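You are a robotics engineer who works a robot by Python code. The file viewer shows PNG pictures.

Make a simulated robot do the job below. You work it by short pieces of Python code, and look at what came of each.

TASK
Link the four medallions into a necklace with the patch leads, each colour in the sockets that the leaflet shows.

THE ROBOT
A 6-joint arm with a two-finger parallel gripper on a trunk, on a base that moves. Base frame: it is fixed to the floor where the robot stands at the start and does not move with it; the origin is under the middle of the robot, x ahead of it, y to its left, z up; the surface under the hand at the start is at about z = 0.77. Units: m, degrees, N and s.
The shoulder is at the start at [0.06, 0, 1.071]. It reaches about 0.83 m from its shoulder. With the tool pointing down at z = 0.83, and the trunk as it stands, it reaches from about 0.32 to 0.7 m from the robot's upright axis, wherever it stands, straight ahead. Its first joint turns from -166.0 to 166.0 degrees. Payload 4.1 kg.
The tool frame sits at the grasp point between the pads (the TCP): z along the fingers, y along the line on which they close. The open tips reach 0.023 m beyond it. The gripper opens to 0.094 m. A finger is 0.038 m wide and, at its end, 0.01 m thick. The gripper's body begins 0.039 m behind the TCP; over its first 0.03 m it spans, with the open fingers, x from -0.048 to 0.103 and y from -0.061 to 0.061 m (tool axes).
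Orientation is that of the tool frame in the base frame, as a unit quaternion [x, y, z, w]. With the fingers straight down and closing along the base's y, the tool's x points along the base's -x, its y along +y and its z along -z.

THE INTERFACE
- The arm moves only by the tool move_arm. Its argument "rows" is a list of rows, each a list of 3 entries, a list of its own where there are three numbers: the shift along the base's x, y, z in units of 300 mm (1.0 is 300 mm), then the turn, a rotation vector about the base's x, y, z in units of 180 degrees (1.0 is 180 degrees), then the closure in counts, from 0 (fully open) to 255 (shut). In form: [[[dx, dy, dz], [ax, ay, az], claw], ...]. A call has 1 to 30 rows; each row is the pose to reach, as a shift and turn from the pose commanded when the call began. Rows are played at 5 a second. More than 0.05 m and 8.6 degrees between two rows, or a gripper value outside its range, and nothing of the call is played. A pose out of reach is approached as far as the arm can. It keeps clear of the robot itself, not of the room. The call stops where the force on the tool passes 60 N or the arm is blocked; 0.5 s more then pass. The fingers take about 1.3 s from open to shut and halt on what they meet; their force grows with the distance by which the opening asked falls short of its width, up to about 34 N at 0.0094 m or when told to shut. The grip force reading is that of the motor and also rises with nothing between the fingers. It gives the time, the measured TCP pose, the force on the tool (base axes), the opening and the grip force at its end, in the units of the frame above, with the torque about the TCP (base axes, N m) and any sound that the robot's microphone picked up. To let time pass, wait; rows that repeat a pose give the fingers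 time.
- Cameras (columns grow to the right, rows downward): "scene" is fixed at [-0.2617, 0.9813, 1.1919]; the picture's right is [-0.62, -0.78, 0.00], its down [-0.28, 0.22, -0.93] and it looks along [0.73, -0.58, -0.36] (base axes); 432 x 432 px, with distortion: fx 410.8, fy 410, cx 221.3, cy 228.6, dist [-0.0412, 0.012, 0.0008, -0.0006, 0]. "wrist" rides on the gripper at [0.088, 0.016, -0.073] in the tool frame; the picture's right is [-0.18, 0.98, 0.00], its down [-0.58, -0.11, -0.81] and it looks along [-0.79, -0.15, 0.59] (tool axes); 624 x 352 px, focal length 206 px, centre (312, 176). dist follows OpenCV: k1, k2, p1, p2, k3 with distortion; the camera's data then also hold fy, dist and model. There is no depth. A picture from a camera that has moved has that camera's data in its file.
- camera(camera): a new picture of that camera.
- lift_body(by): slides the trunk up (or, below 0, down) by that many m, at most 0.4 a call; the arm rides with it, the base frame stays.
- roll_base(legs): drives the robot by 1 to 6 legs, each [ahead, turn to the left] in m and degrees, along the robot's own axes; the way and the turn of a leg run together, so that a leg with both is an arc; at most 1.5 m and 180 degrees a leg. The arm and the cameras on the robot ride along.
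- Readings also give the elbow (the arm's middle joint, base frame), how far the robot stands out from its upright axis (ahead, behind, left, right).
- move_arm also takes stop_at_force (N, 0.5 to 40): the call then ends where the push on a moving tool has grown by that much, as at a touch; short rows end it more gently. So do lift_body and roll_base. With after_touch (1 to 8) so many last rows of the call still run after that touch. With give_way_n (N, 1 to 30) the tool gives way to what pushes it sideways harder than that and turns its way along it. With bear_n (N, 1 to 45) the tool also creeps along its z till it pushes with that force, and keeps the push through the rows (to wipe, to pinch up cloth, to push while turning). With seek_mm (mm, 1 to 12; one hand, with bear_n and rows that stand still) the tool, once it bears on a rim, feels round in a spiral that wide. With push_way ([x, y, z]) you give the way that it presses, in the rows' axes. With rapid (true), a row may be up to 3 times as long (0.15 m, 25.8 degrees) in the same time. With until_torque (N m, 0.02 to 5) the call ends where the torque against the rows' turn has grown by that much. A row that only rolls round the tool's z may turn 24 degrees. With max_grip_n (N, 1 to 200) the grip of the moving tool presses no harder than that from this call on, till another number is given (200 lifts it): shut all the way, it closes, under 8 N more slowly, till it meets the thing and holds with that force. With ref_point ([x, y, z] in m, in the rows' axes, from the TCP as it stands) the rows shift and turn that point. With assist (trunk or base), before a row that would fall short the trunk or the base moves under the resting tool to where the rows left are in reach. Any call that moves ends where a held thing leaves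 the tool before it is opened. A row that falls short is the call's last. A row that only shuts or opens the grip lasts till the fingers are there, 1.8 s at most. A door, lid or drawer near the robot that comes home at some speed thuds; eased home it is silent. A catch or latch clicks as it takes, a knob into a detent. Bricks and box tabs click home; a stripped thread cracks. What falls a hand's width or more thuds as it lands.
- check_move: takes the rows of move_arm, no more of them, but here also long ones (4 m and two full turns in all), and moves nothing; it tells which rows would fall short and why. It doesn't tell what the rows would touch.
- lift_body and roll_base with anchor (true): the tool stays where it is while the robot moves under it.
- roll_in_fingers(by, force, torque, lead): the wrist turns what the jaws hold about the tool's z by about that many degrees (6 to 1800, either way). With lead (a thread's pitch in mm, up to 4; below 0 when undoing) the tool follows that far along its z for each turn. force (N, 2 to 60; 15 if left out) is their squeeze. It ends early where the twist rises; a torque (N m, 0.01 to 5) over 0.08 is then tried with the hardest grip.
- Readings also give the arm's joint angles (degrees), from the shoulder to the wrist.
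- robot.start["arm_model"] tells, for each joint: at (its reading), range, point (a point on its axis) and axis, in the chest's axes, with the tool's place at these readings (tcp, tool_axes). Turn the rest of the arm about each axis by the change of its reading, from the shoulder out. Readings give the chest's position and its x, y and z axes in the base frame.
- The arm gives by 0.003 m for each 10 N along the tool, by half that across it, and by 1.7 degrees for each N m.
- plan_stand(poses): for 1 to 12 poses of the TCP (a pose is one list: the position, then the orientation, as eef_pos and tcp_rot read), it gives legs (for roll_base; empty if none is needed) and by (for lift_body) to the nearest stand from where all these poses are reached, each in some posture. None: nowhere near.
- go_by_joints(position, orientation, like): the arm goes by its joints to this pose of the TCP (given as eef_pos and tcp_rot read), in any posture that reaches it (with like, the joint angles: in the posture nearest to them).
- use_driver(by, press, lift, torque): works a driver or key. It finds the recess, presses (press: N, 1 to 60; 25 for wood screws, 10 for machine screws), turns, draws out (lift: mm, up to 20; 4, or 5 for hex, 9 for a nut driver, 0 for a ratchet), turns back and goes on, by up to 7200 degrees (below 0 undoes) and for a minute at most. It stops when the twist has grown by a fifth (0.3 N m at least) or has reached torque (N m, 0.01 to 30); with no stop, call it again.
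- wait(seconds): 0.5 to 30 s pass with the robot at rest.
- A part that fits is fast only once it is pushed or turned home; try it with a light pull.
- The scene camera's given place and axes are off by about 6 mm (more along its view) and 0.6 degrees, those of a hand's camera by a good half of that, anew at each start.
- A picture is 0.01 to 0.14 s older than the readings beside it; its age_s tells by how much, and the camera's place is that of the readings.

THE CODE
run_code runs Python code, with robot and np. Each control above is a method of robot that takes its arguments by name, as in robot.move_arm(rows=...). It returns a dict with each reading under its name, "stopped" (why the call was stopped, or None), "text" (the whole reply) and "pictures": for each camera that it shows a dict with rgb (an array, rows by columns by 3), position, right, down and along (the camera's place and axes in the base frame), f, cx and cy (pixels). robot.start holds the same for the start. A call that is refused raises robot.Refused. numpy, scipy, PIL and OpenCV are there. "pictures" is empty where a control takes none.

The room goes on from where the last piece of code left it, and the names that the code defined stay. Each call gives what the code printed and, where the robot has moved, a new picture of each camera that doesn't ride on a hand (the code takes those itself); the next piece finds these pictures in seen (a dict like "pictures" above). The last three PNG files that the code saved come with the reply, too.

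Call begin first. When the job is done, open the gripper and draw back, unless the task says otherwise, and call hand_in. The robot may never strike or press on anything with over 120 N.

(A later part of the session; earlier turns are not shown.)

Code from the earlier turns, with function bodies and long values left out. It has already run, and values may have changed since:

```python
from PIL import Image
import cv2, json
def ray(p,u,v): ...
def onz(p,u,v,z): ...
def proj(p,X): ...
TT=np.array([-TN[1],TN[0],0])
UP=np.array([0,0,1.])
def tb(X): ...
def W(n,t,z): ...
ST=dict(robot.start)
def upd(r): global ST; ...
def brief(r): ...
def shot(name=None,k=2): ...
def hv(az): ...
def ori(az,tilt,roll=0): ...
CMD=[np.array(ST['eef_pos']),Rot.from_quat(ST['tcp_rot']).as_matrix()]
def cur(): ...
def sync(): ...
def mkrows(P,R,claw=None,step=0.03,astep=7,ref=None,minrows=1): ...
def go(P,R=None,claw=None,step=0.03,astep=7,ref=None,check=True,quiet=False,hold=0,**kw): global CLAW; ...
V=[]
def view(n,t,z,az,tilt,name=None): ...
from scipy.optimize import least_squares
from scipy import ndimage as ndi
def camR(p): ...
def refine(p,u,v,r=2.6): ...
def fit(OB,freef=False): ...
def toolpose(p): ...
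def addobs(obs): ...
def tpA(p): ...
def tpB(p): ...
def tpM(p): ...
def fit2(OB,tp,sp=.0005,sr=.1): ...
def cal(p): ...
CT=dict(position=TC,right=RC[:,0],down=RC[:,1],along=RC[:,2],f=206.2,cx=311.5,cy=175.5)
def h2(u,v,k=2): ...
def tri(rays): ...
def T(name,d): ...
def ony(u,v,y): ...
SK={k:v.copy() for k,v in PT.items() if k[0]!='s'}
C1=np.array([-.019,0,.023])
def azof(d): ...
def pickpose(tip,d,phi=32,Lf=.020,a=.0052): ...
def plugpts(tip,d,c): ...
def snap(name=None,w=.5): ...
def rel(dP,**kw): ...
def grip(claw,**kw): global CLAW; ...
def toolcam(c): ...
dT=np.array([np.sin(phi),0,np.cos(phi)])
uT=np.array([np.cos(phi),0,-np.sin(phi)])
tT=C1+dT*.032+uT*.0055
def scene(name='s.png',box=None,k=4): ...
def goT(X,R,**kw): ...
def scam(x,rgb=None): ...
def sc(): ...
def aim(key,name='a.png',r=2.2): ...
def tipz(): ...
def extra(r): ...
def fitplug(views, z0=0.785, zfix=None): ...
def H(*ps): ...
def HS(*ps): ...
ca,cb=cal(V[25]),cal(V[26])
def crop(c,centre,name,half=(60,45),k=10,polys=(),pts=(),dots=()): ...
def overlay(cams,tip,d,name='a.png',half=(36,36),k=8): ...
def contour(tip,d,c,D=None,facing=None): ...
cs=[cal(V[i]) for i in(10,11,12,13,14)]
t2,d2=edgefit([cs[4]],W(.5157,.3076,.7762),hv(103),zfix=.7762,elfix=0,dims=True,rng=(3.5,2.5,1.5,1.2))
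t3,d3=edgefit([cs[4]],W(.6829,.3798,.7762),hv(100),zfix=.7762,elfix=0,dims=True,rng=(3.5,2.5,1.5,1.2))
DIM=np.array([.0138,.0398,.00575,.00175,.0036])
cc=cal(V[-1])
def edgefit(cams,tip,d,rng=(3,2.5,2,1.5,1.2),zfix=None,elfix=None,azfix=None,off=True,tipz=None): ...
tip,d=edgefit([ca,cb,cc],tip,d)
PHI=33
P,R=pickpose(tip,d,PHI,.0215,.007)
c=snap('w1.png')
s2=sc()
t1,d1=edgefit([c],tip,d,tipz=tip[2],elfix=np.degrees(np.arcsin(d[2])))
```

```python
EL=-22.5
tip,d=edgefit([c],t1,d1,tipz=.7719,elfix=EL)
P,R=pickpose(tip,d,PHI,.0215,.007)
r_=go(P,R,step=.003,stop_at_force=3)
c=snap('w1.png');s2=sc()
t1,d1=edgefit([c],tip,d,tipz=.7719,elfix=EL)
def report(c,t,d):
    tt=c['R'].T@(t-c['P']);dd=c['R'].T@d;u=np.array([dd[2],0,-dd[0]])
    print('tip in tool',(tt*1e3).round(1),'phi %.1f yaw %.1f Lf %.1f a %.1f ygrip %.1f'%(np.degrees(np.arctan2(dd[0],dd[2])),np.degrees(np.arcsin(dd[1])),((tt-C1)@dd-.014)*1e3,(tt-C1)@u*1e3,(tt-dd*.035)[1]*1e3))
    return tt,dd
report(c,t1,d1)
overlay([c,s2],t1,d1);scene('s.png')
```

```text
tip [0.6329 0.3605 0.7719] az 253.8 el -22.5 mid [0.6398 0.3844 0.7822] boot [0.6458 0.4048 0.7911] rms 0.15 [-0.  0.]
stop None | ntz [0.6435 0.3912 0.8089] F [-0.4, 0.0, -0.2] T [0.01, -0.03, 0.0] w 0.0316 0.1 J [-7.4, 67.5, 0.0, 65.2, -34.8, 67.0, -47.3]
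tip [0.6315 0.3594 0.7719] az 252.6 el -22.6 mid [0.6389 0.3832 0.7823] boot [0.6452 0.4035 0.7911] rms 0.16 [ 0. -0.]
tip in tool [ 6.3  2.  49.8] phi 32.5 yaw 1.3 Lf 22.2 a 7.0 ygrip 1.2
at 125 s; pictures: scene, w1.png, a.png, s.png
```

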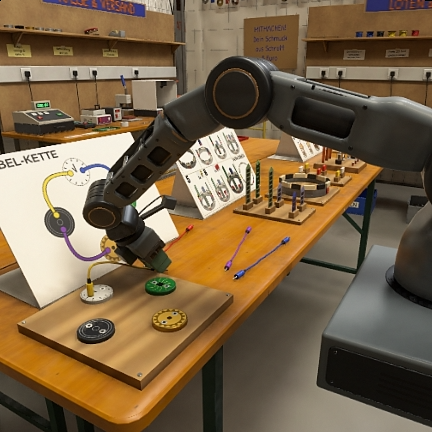

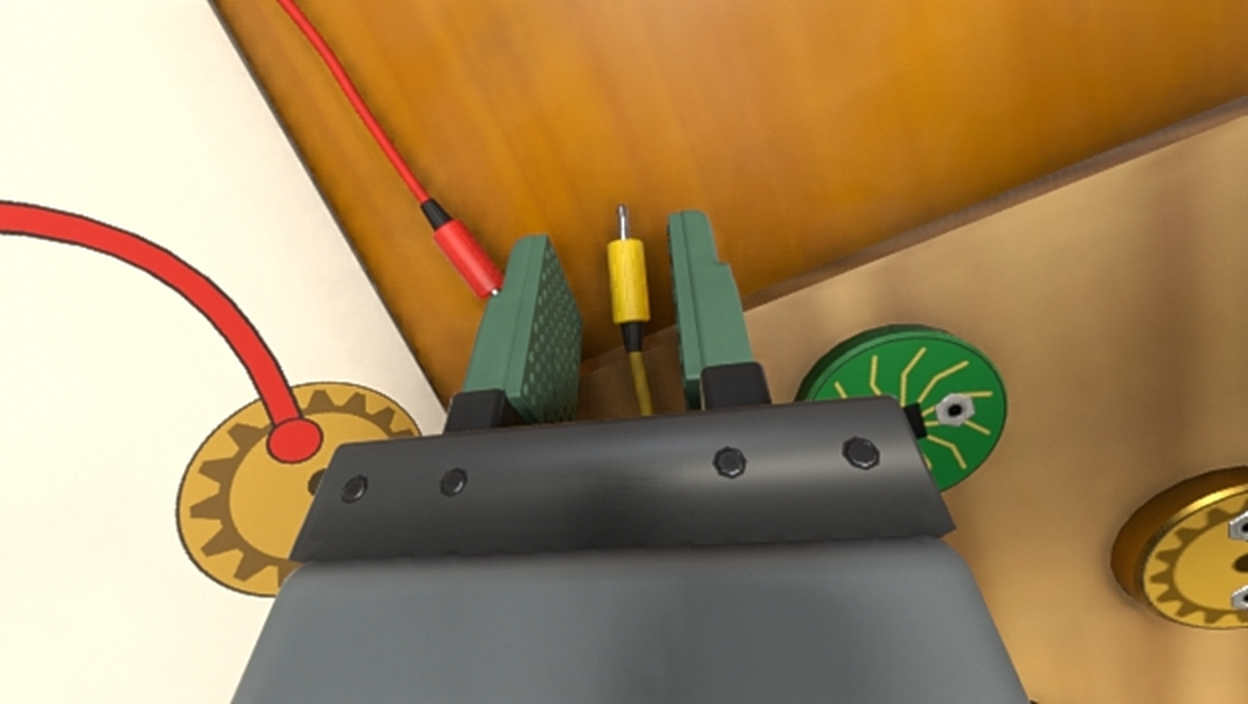

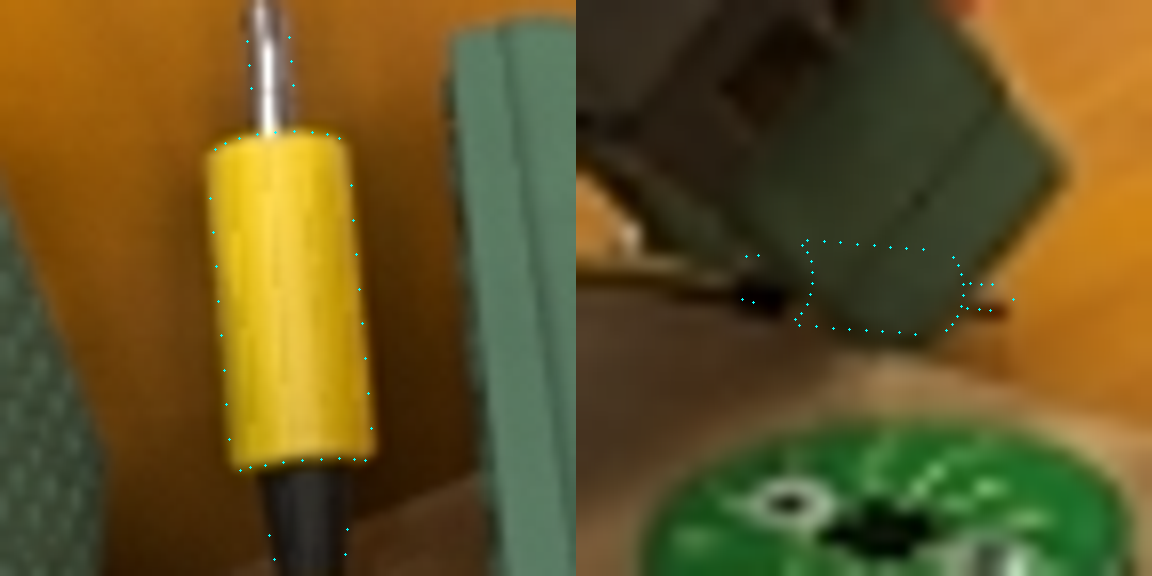

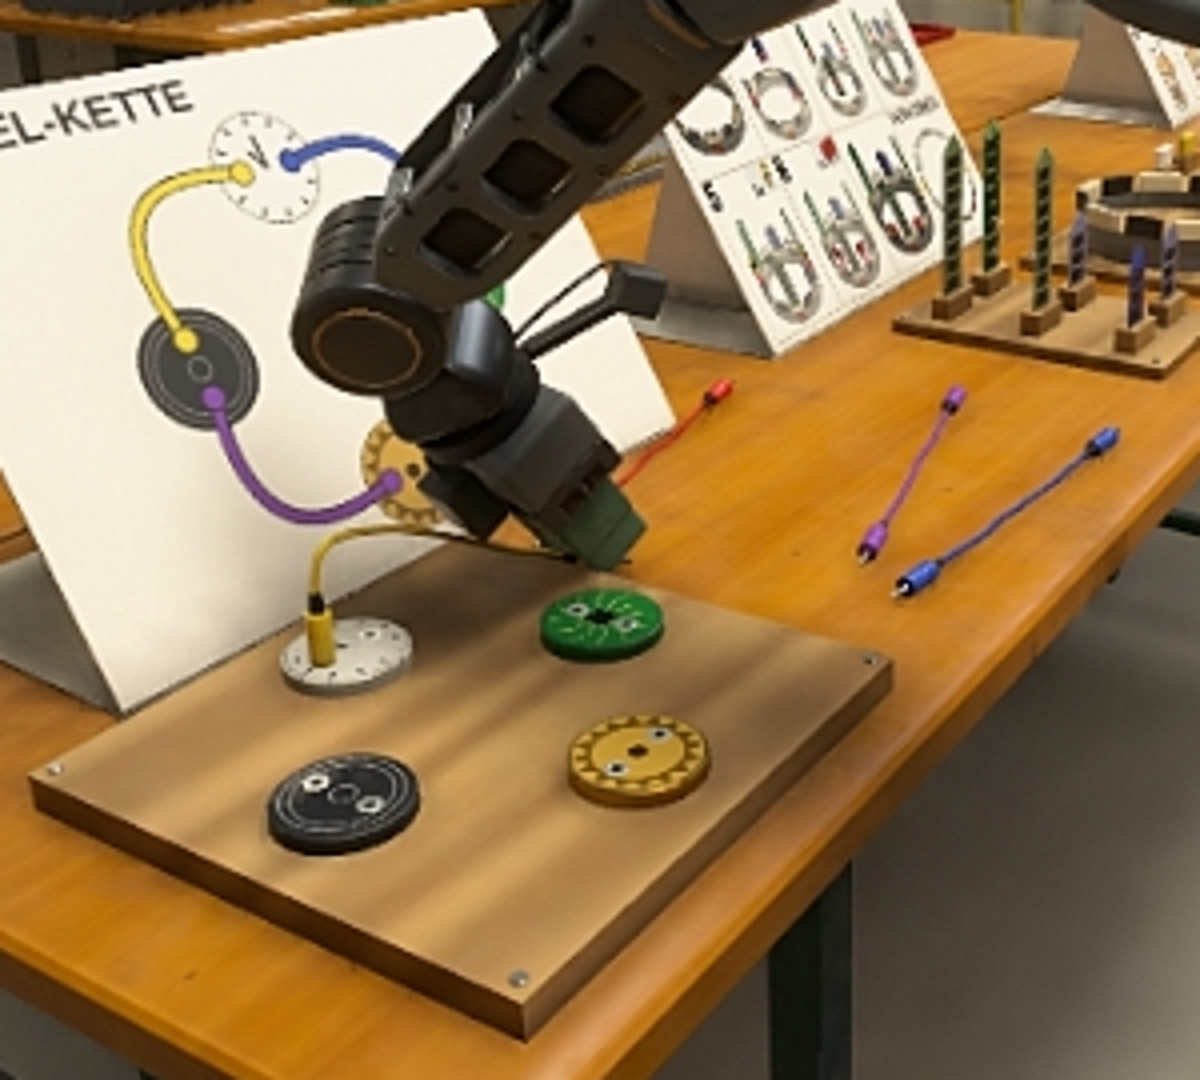

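```python
rel(c['R'][:,1]*.001+d1*.001,hold=2)
grip(255)
c=snap()
def inhand(c,tT0,dT0,name='a.png'):
    # slide the plug along its axis and sideways to match the picture; depth and angle are kept
    L=cv2.cvtColor(c['rgb'],cv2.COLOR_RGB2LAB).astype(float)
    crop(toolcam(c),proj(CT,tT0-dT0*.02)[0],name,half=(35,45),k=10,dots=contour(tT0,dT0,CT)[0])
def sethand(phi,Lf,a,y=0,yaw=0):
    global tT,dT,uT,PHI
    PHI=phi;p=np.radians(phi);dT=np.array([np.sin(p),0,np.cos(p)]);uT=np.array([np.cos(p),0,-np.sin(p)])
    tT=C1+dT*(.014+Lf)+uT*a+np.array([0,y,0])
sethand(34,.0213,.0075)
go(CMD[0]+UP*.02+TT*.012,step=.005)
c=snap('w1.png');inhand(c,tT,dT)
```

```text
stop None | ntz [0.6421 0.3905 0.8072] F [0.7, 0.2, -0.3] T [0.0, 0.0, 0.0] w 0.0316 0.1 J [-7.4, 67.3, 0.0, 65.9, -34.9, 66.6, -47.1]
stop None | ntz [0.6422 0.3906 0.8072] F [0.8, -0.6, 0.4] T [0.01, 0.01, 0.0] w 0.0104 34.0 J [-7.4, 67.3, 0.0, 65.9, -34.9, 66.6, -47.1]
stop None | ntz [0.6412 0.4019 0.8287] F [-0.8, 0.0, 0.7] T [0.02, 0.01, -0.03] w 0.0104 34.1 J [-8.5, 65.0, 0.0, 66.6, -34.0, 68.5, -47.4]
at 129 s; pictures: scene, w1.png, a.png
```

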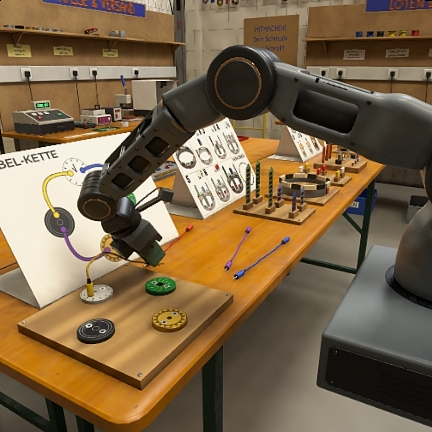

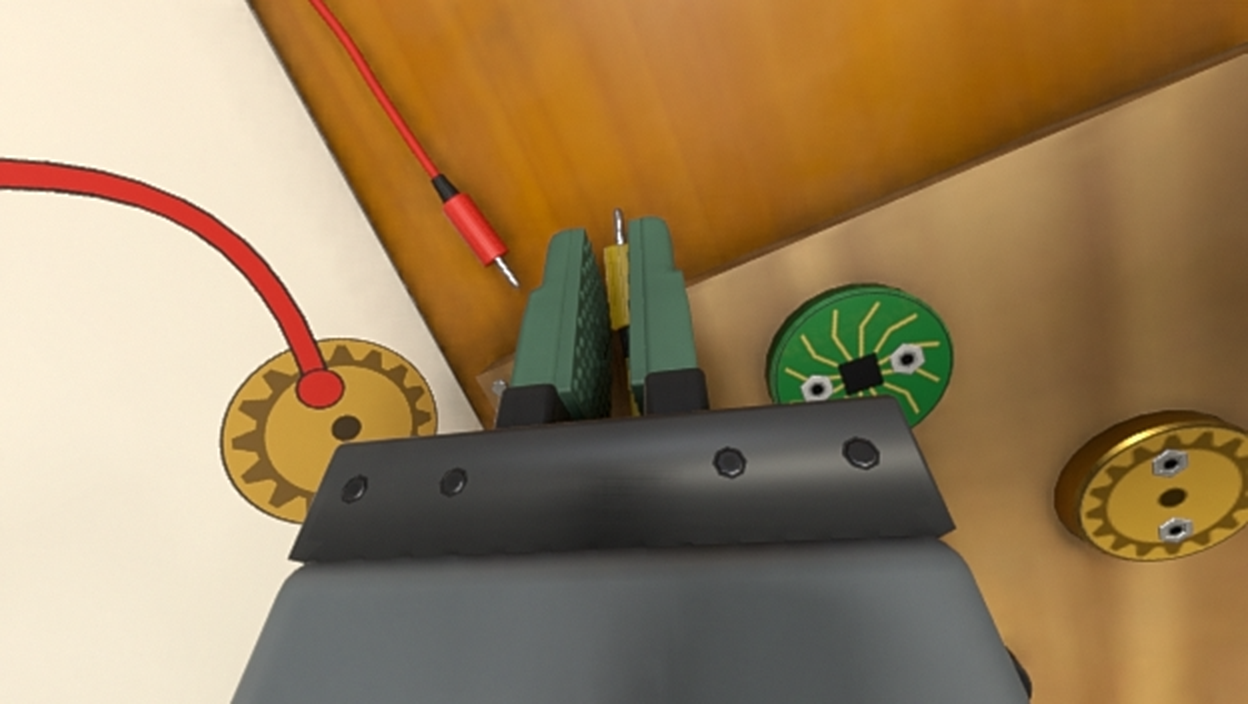

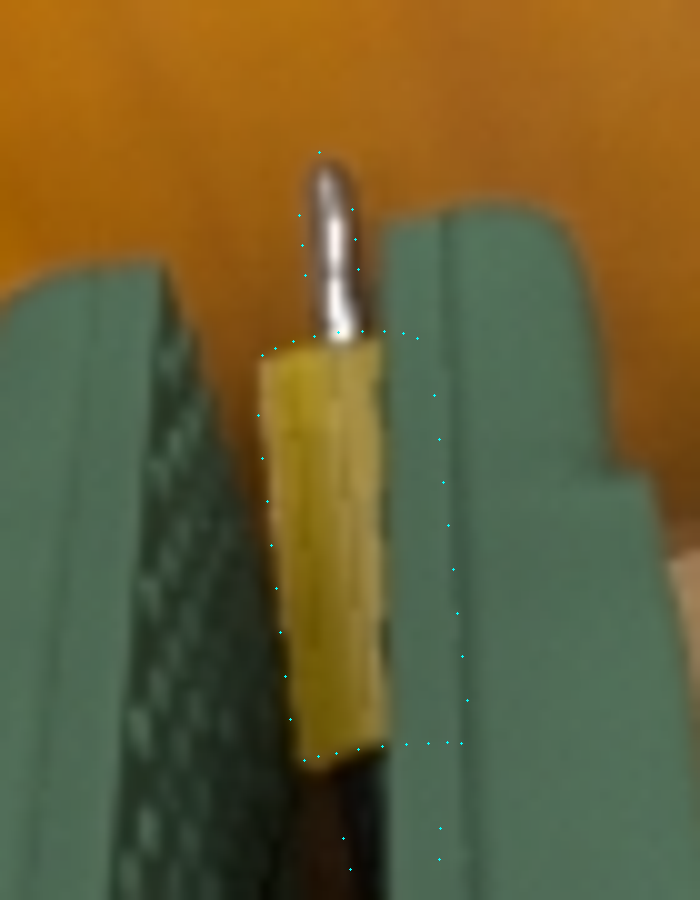

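```python
sethand(34,.0208,.0075,.0003)
goT(W(.625,.425,.825),ori(245,10),step=.012,astep=4)
goT(W(.565,.50,.835),ori(200,0),step=.012,astep=4)
scene('s1.png')
goT(W(.555,.58,.835),ori(140,-12),step=.012,astep=4)
goT(W(.585,.625,.83),ori(90,-30),step=.012,astep=4)
c=snap('w1.png');scene('s2.png')
```

```text
stop None | ntz [0.6329 0.4376 0.872 ] F [0.1, -0.1, -0.1] T [0.0, 0.01, -0.03] w 0.01 34.1 J [-5.5, 51.4, 0.0, 79.2, -10.7, 55.2, -53.2]
stop None | ntz [0.5709 0.5011 0.8828] F [-0.2, -0.3, -0.6] T [0.0, -0.03, -0.01] w 0.01 34.1 J [-10.4, 39.7, 0.0, 98.7, 0.0, 41.9, -10.0]
stop None | ntz [0.5524 0.5817 0.8835] F [0.5, 1.1, -0.3] T [-0.02, -0.01, 0.0] w 0.01 33.8 J [-24.3, 38.2, 0.0, 102.5, -18.1, 35.5, 78.4]
stop None | ntz [0.5852 0.6411 0.8749] F [0.1, -0.3, -0.5] T [-0.01, 0.04, 0.04] w 0.0101 34.4 J [-33.1, 58.3, 0.0, 68.9, -26.0, 71.6, 135.0]
at 141 s; pictures: scene, s1.png, w1.png, s2.png
```

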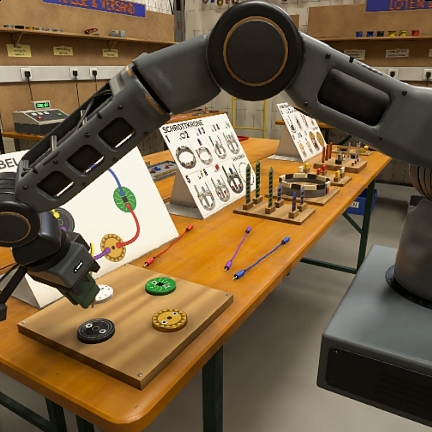

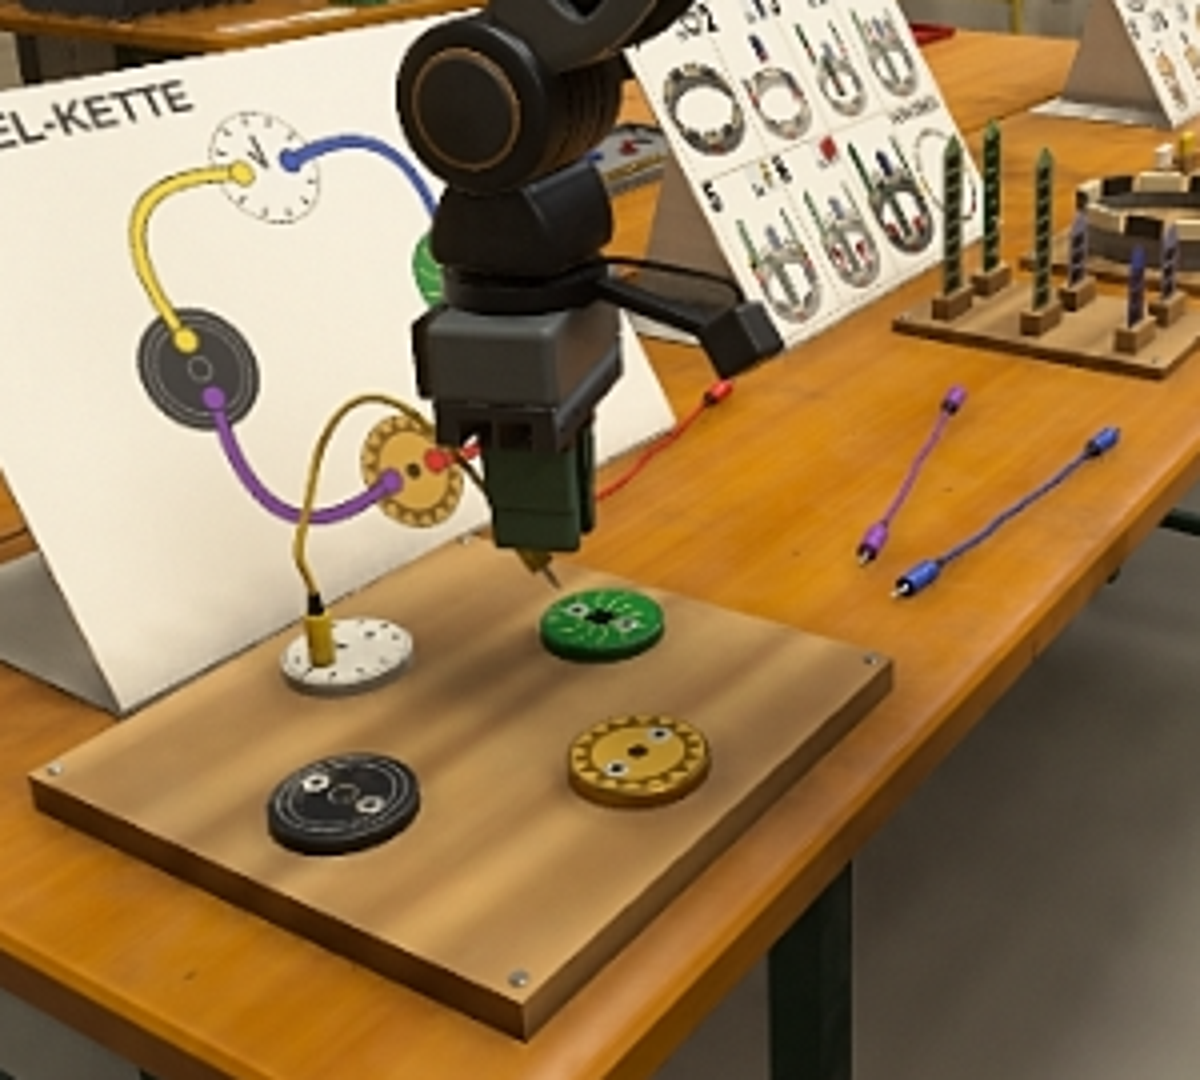

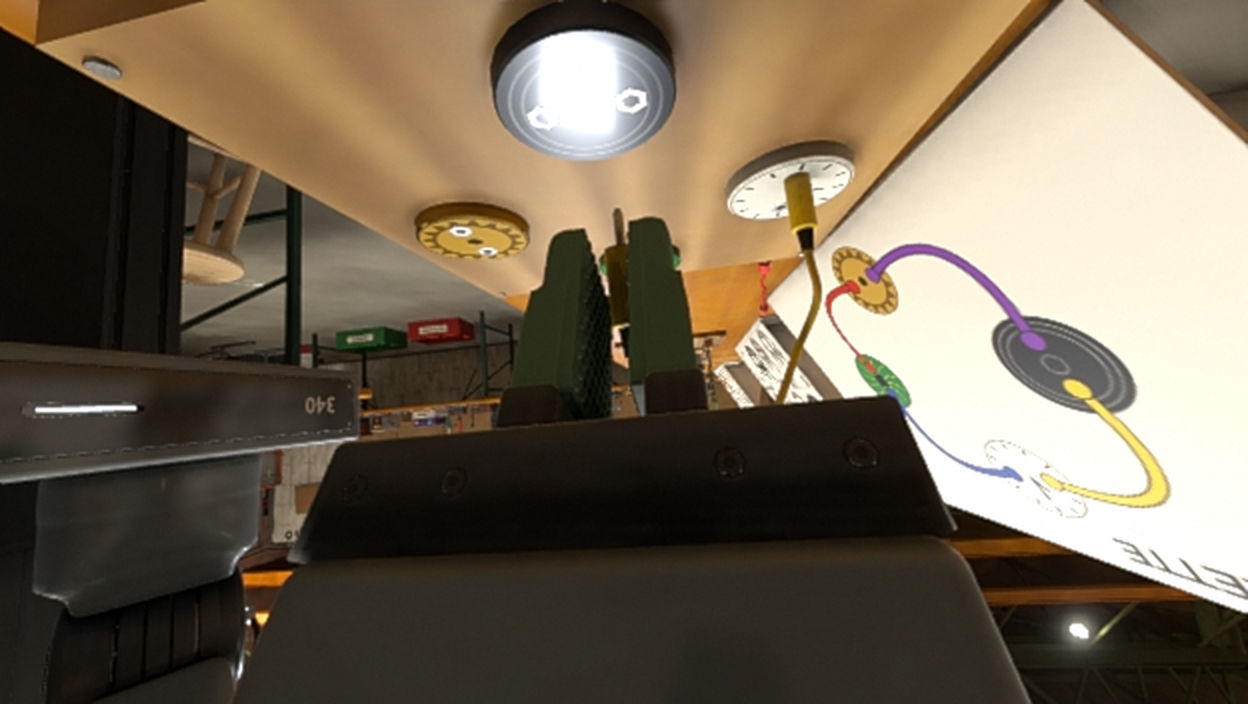

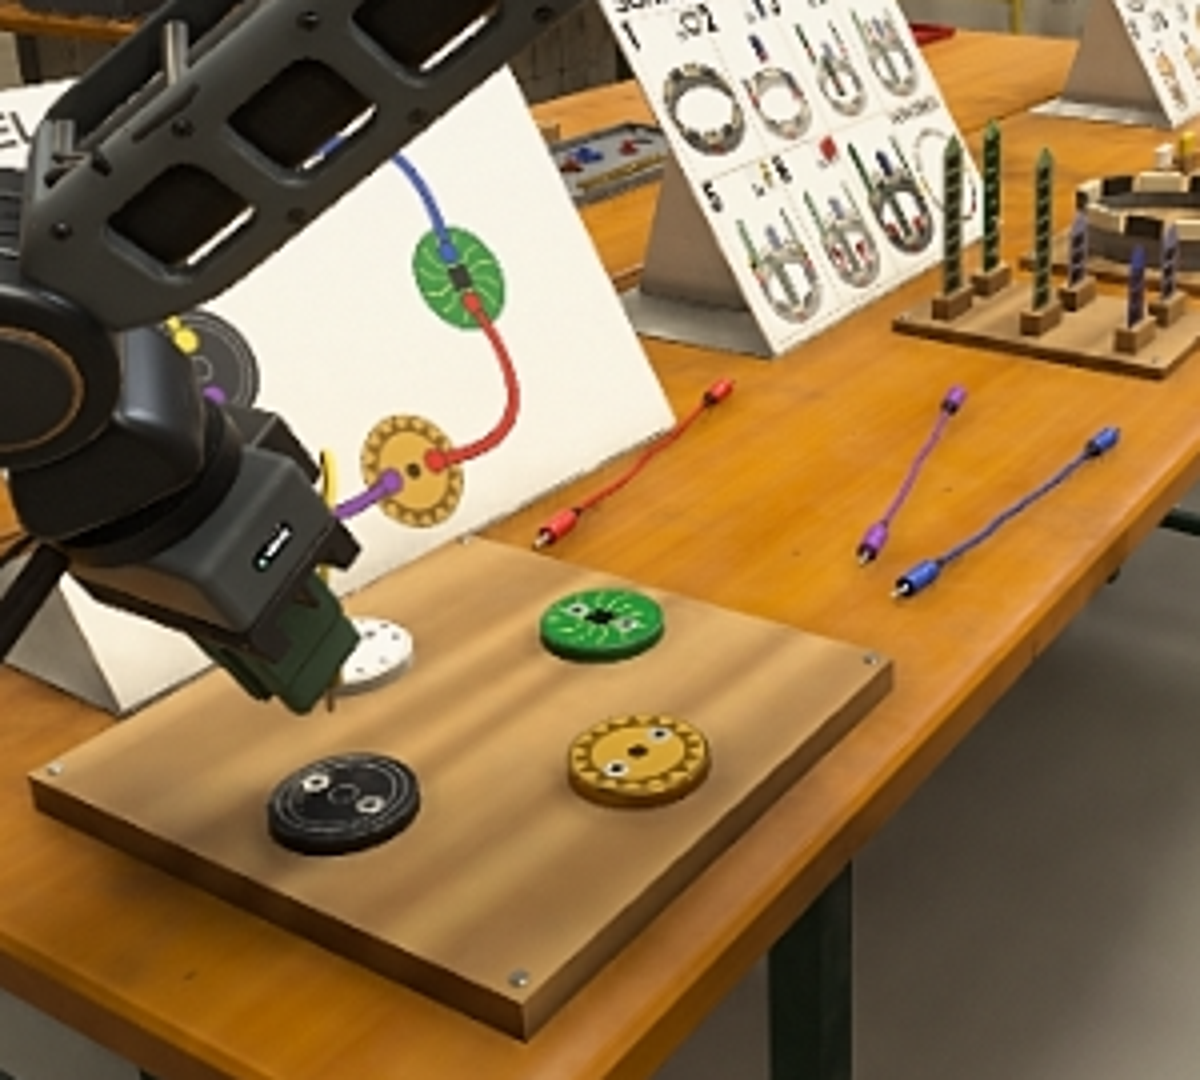

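```python
Rins=ori(65,-PHI)
goT(SK['KF']+UP*.02,Rins,step=.008,astep=4)
goT(SK['KF']+UP*.006,Rins,step=.004)
c,X,tw=aim('KF','b.png');inhand(c,tT,dT,'a.png')
def sside(key,tw,c):
    s2=sc();crop(s2,proj(s2,SK[key])[0]+[0,-10],'s.png',half=(25,22),k=20,polys=[plugpts(tw,c['R']@dT,s2)],pts=[SK[key]])
sside('KF',tw,c)
```

```text
stop None | ntz [0.604  0.6446 0.8587] F [-0.6, -0.3, -0.4] T [0.01, 0.03, 0.0] w 0.0101 33.9 J [-30.4, 73.9, 0.0, 42.5, -18.6, 91.9, 148.9]
stop None | ntz [0.605  0.643  0.8453] F [0.4, -0.3, -0.3] T [0.02, 0.02, -0.04] w 0.0101 33.6 J [-30.4, 75.8, 0.0, 41.0, -18.6, 91.5, 149.1]
hole px pred [303.5  95.4] seen [303.8  95.8] | seen-model: h -0.6 y 0.1 | tip-model: h 0.5 y 2.5 z 6.0 axis [ 0.006  0.007 -1.   ]
at 145 s; pictures: scene, b.png, a.png, s.png
```

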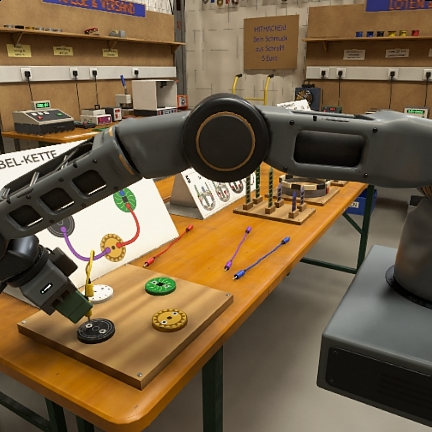

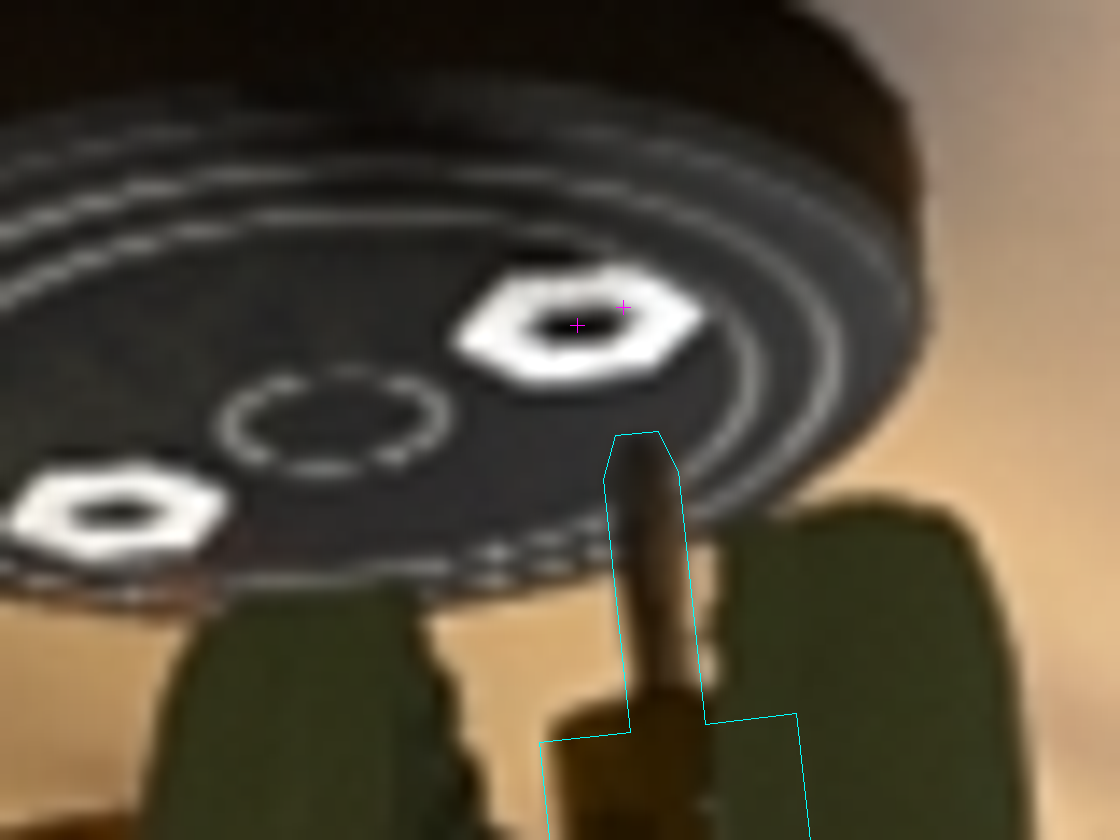

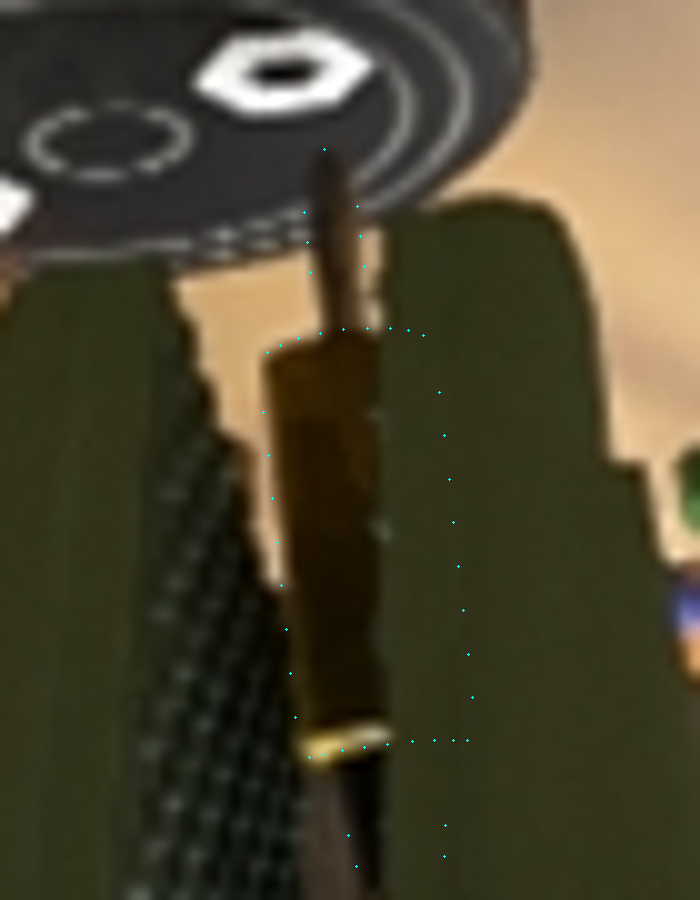

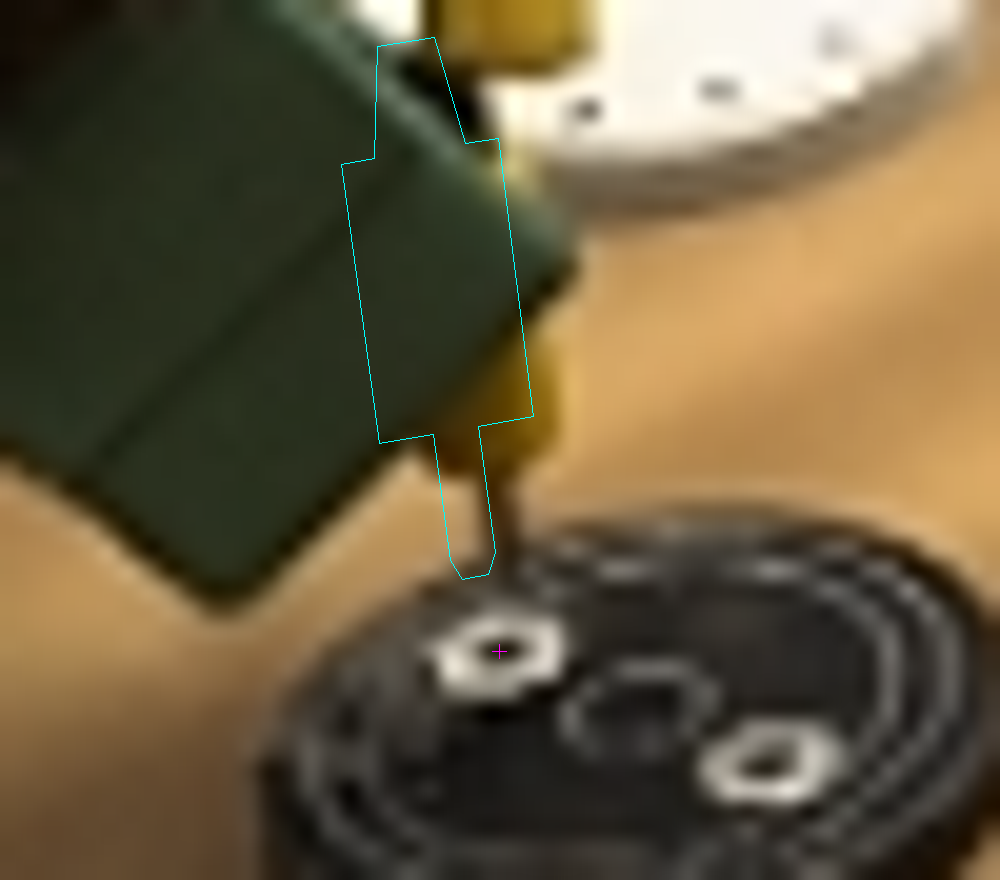

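```python
sethand(34,.0210,.0056,.0003)
def nudge(h=0,y=0,z=0,**kw):
    R=CMD[1];hh=R@uT;hh[2]=0;hh/=np.linalg.norm(hh);return rel((hh*h+R[:,1]*y+UP*z)*1e-3,**kw)
nudge(1.4,-2.3,-2,hold=2)
c,X,tw=aim('KF','b.png');sside('KF',tw,c)
```

```text
stop None | ntz [0.6021 0.6459 0.8428] F [-0.1, 0.8, 0.3] T [0.01, 0.01, 0.03] w 0.0101 34.8 J [-30.7, 75.8, 0.0, 41.4, -18.4, 91.2, 149.5]
hole px pred [309.4  97.4] seen [309.   98.9] | seen-model: h -2.2 y -0.6 | tip-model: h -0.9 y -1.2 z 4.1 axis [ 0.005  0.007 -1.   ]
at 146 s; pictures: scene, b.png, s.png
```

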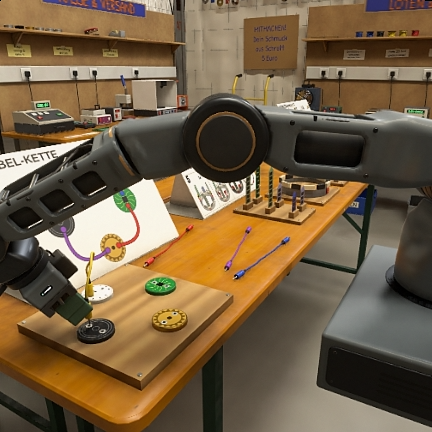

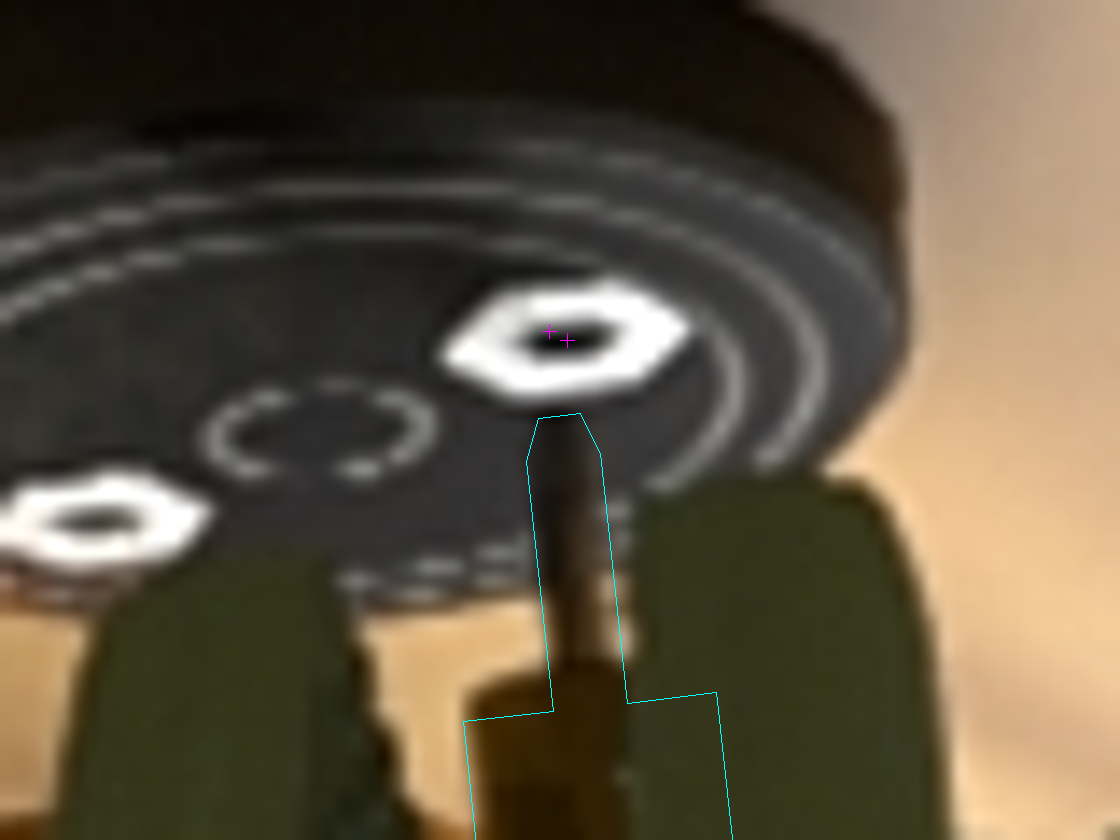

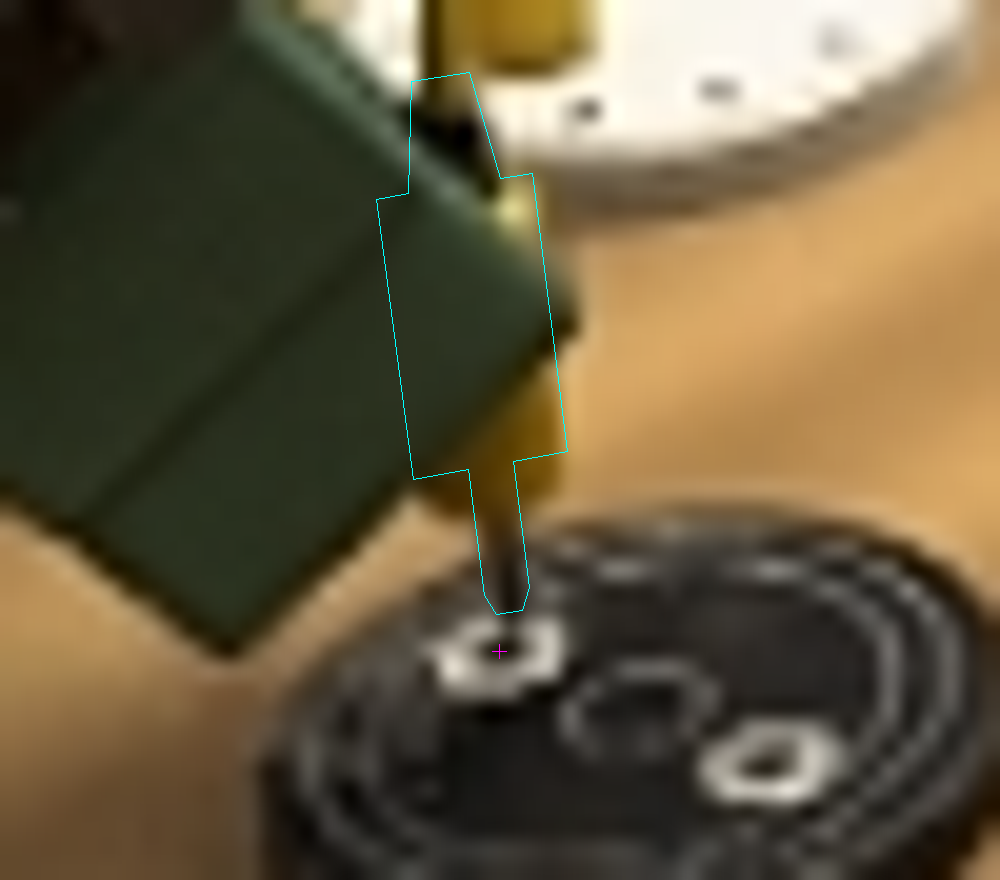

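```python
nudge(.4,.5,-1,hold=1)
r_=rel(-UP*.012,step=.001,stop_at_force=4);extra(r_);print('tip z',tipz())
c,X,tw=aim('KF','b.png');sside('KF',tw,c);brief(ST)
```

```text
stop None | ntz [0.6039 0.6458 0.8417] F [0.0, -0.3, 0.1] T [0.01, -0.01, 0.01] w 0.0101 33.9 J [-30.7, 76.2, 0.0, 40.8, -18.4, 91.4, 149.4]
stop stopped in row 10: the force on the tool changed by as much as was asked; the commanded pose now lies on the row's line, as far along as the tool got | ntz [0.6037 0.6461 0.8358] F [0.4, -0.1, 0.4] T [-0.01, -0.02, 0.03] w 0.0101 34.4 J [-30.7, 77.2, 0.0, 40.0, -18.5, 91.2, 149.5]
   > stopped in row 10: the force on the tool changed by as much as was asked; the commanded pose now lies on the row's line, as far along as the tool got
tip z -0.003297076361546747
hole px pred [308.9 109.5] seen [308.8 111.5] | seen-model: h -3.4 y -0.6 | tip-model: h -0.2 y 0.0 z -3.6 axis [ 0.009  0.008 -1.   ]
stop None | ntz [0.6034 0.6458 0.8358] F [2.1, 0.8, -0.6] T [0.02, -0.09, 0.02] w 0.0101 34.2 J [-30.7, 76.8, 0.0, 40.8, -18.5, 90.7, 149.6]
at 150 s; pictures: scene, b.png, s.png
```

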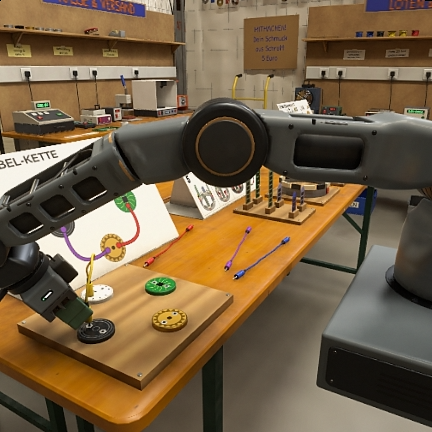

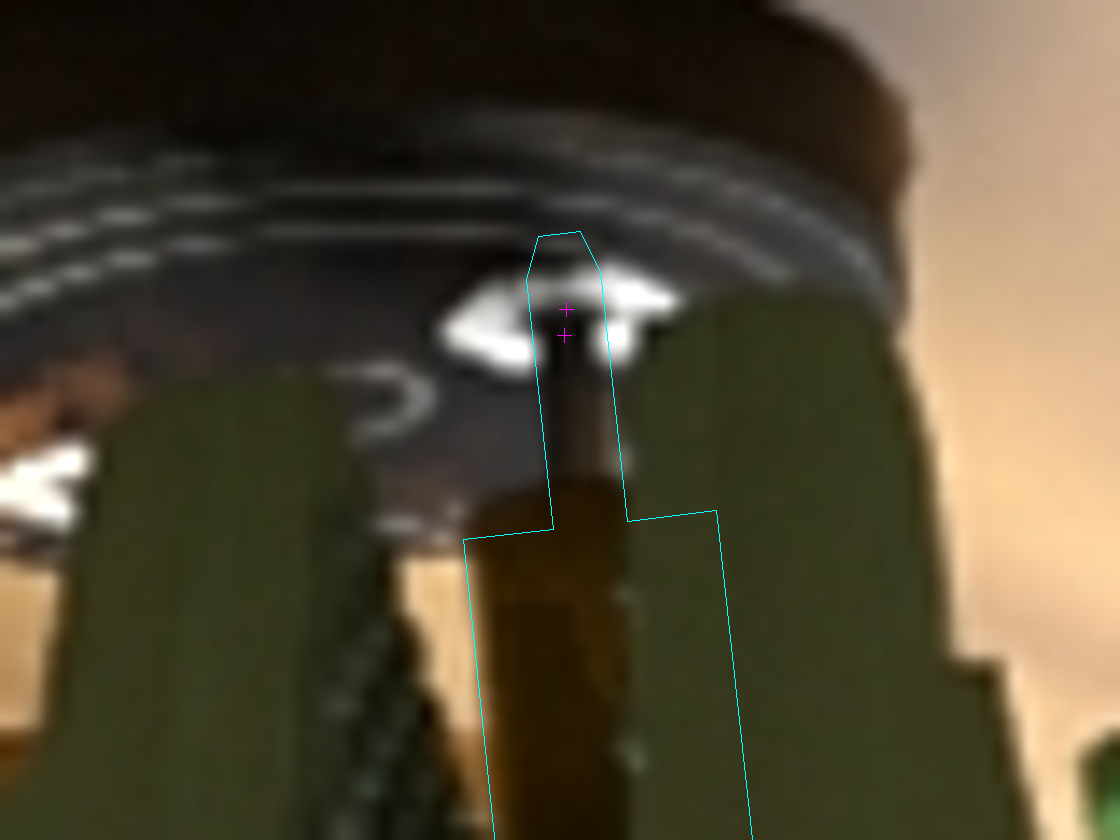

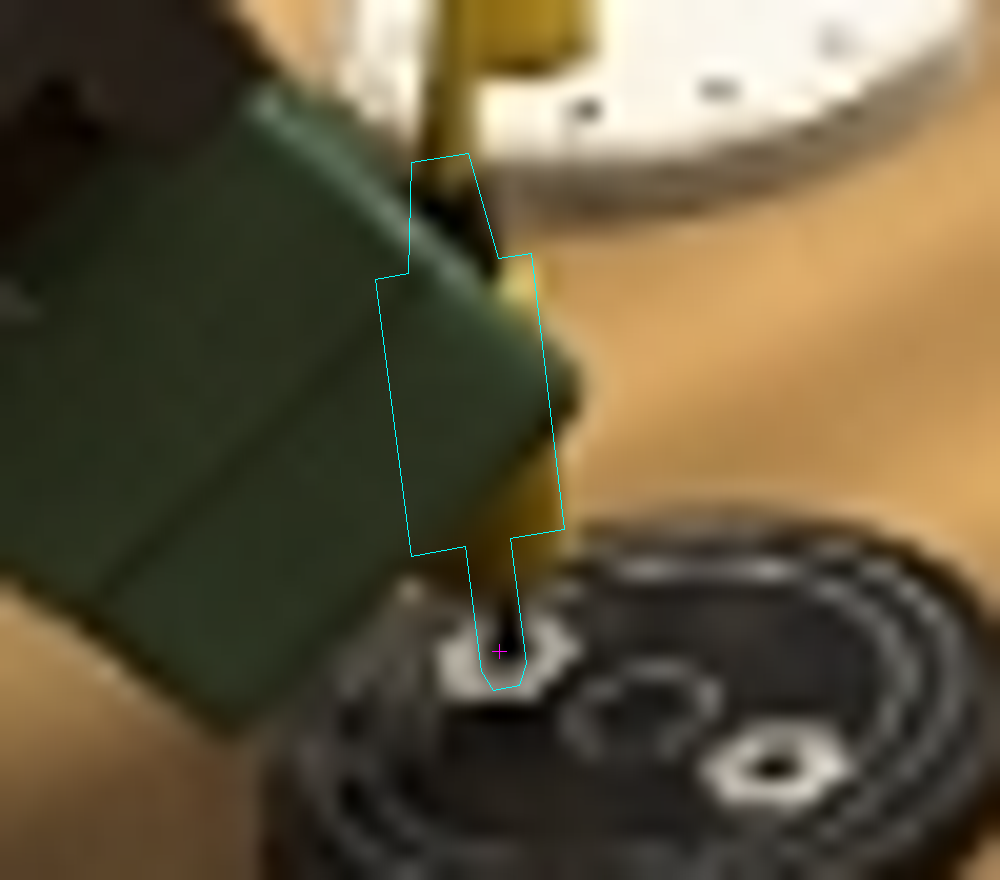

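```python
r_=rel(-UP*.0155,step=.001,stop_at_force=18);extra(r_);print('tip z',tipz())
c,X,tw=aim('KF','b.png');sside('KF',tw,c);brief(ST);extra(ST)
```

```text
stop None | ntz [0.6033 0.646  0.8262] F [-1.0, -0.4, 15.7] T [-0.34, 0.09, -0.02] w 0.0101 34.3 J [-30.7, 79.6, 0.0, 37.2, -18.7, 91.9, 149.4]
   > heard: snap
tip z -0.012754586401836354
hole px pred [311.1 123.4] seen [310.5 122.7] | seen-model: h 1.5 y -0.1 | tip-model: h -0.4 y -0.4 z -13.1 axis [ 0.002 -0.    -1.   ]
stop None | ntz [0.6035 0.6461 0.8262] F [-1.0, -0.2, 15.3] T [-0.33, 0.1, -0.01] w 0.0101 33.4 J [-30.7, 79.7, 0.0, 37.1, -18.7, 92.1, 149.4]
   > mean force: [-0.83, 0.22, 15.31]
at 154 s; pictures: scene, b.png, s.png
```

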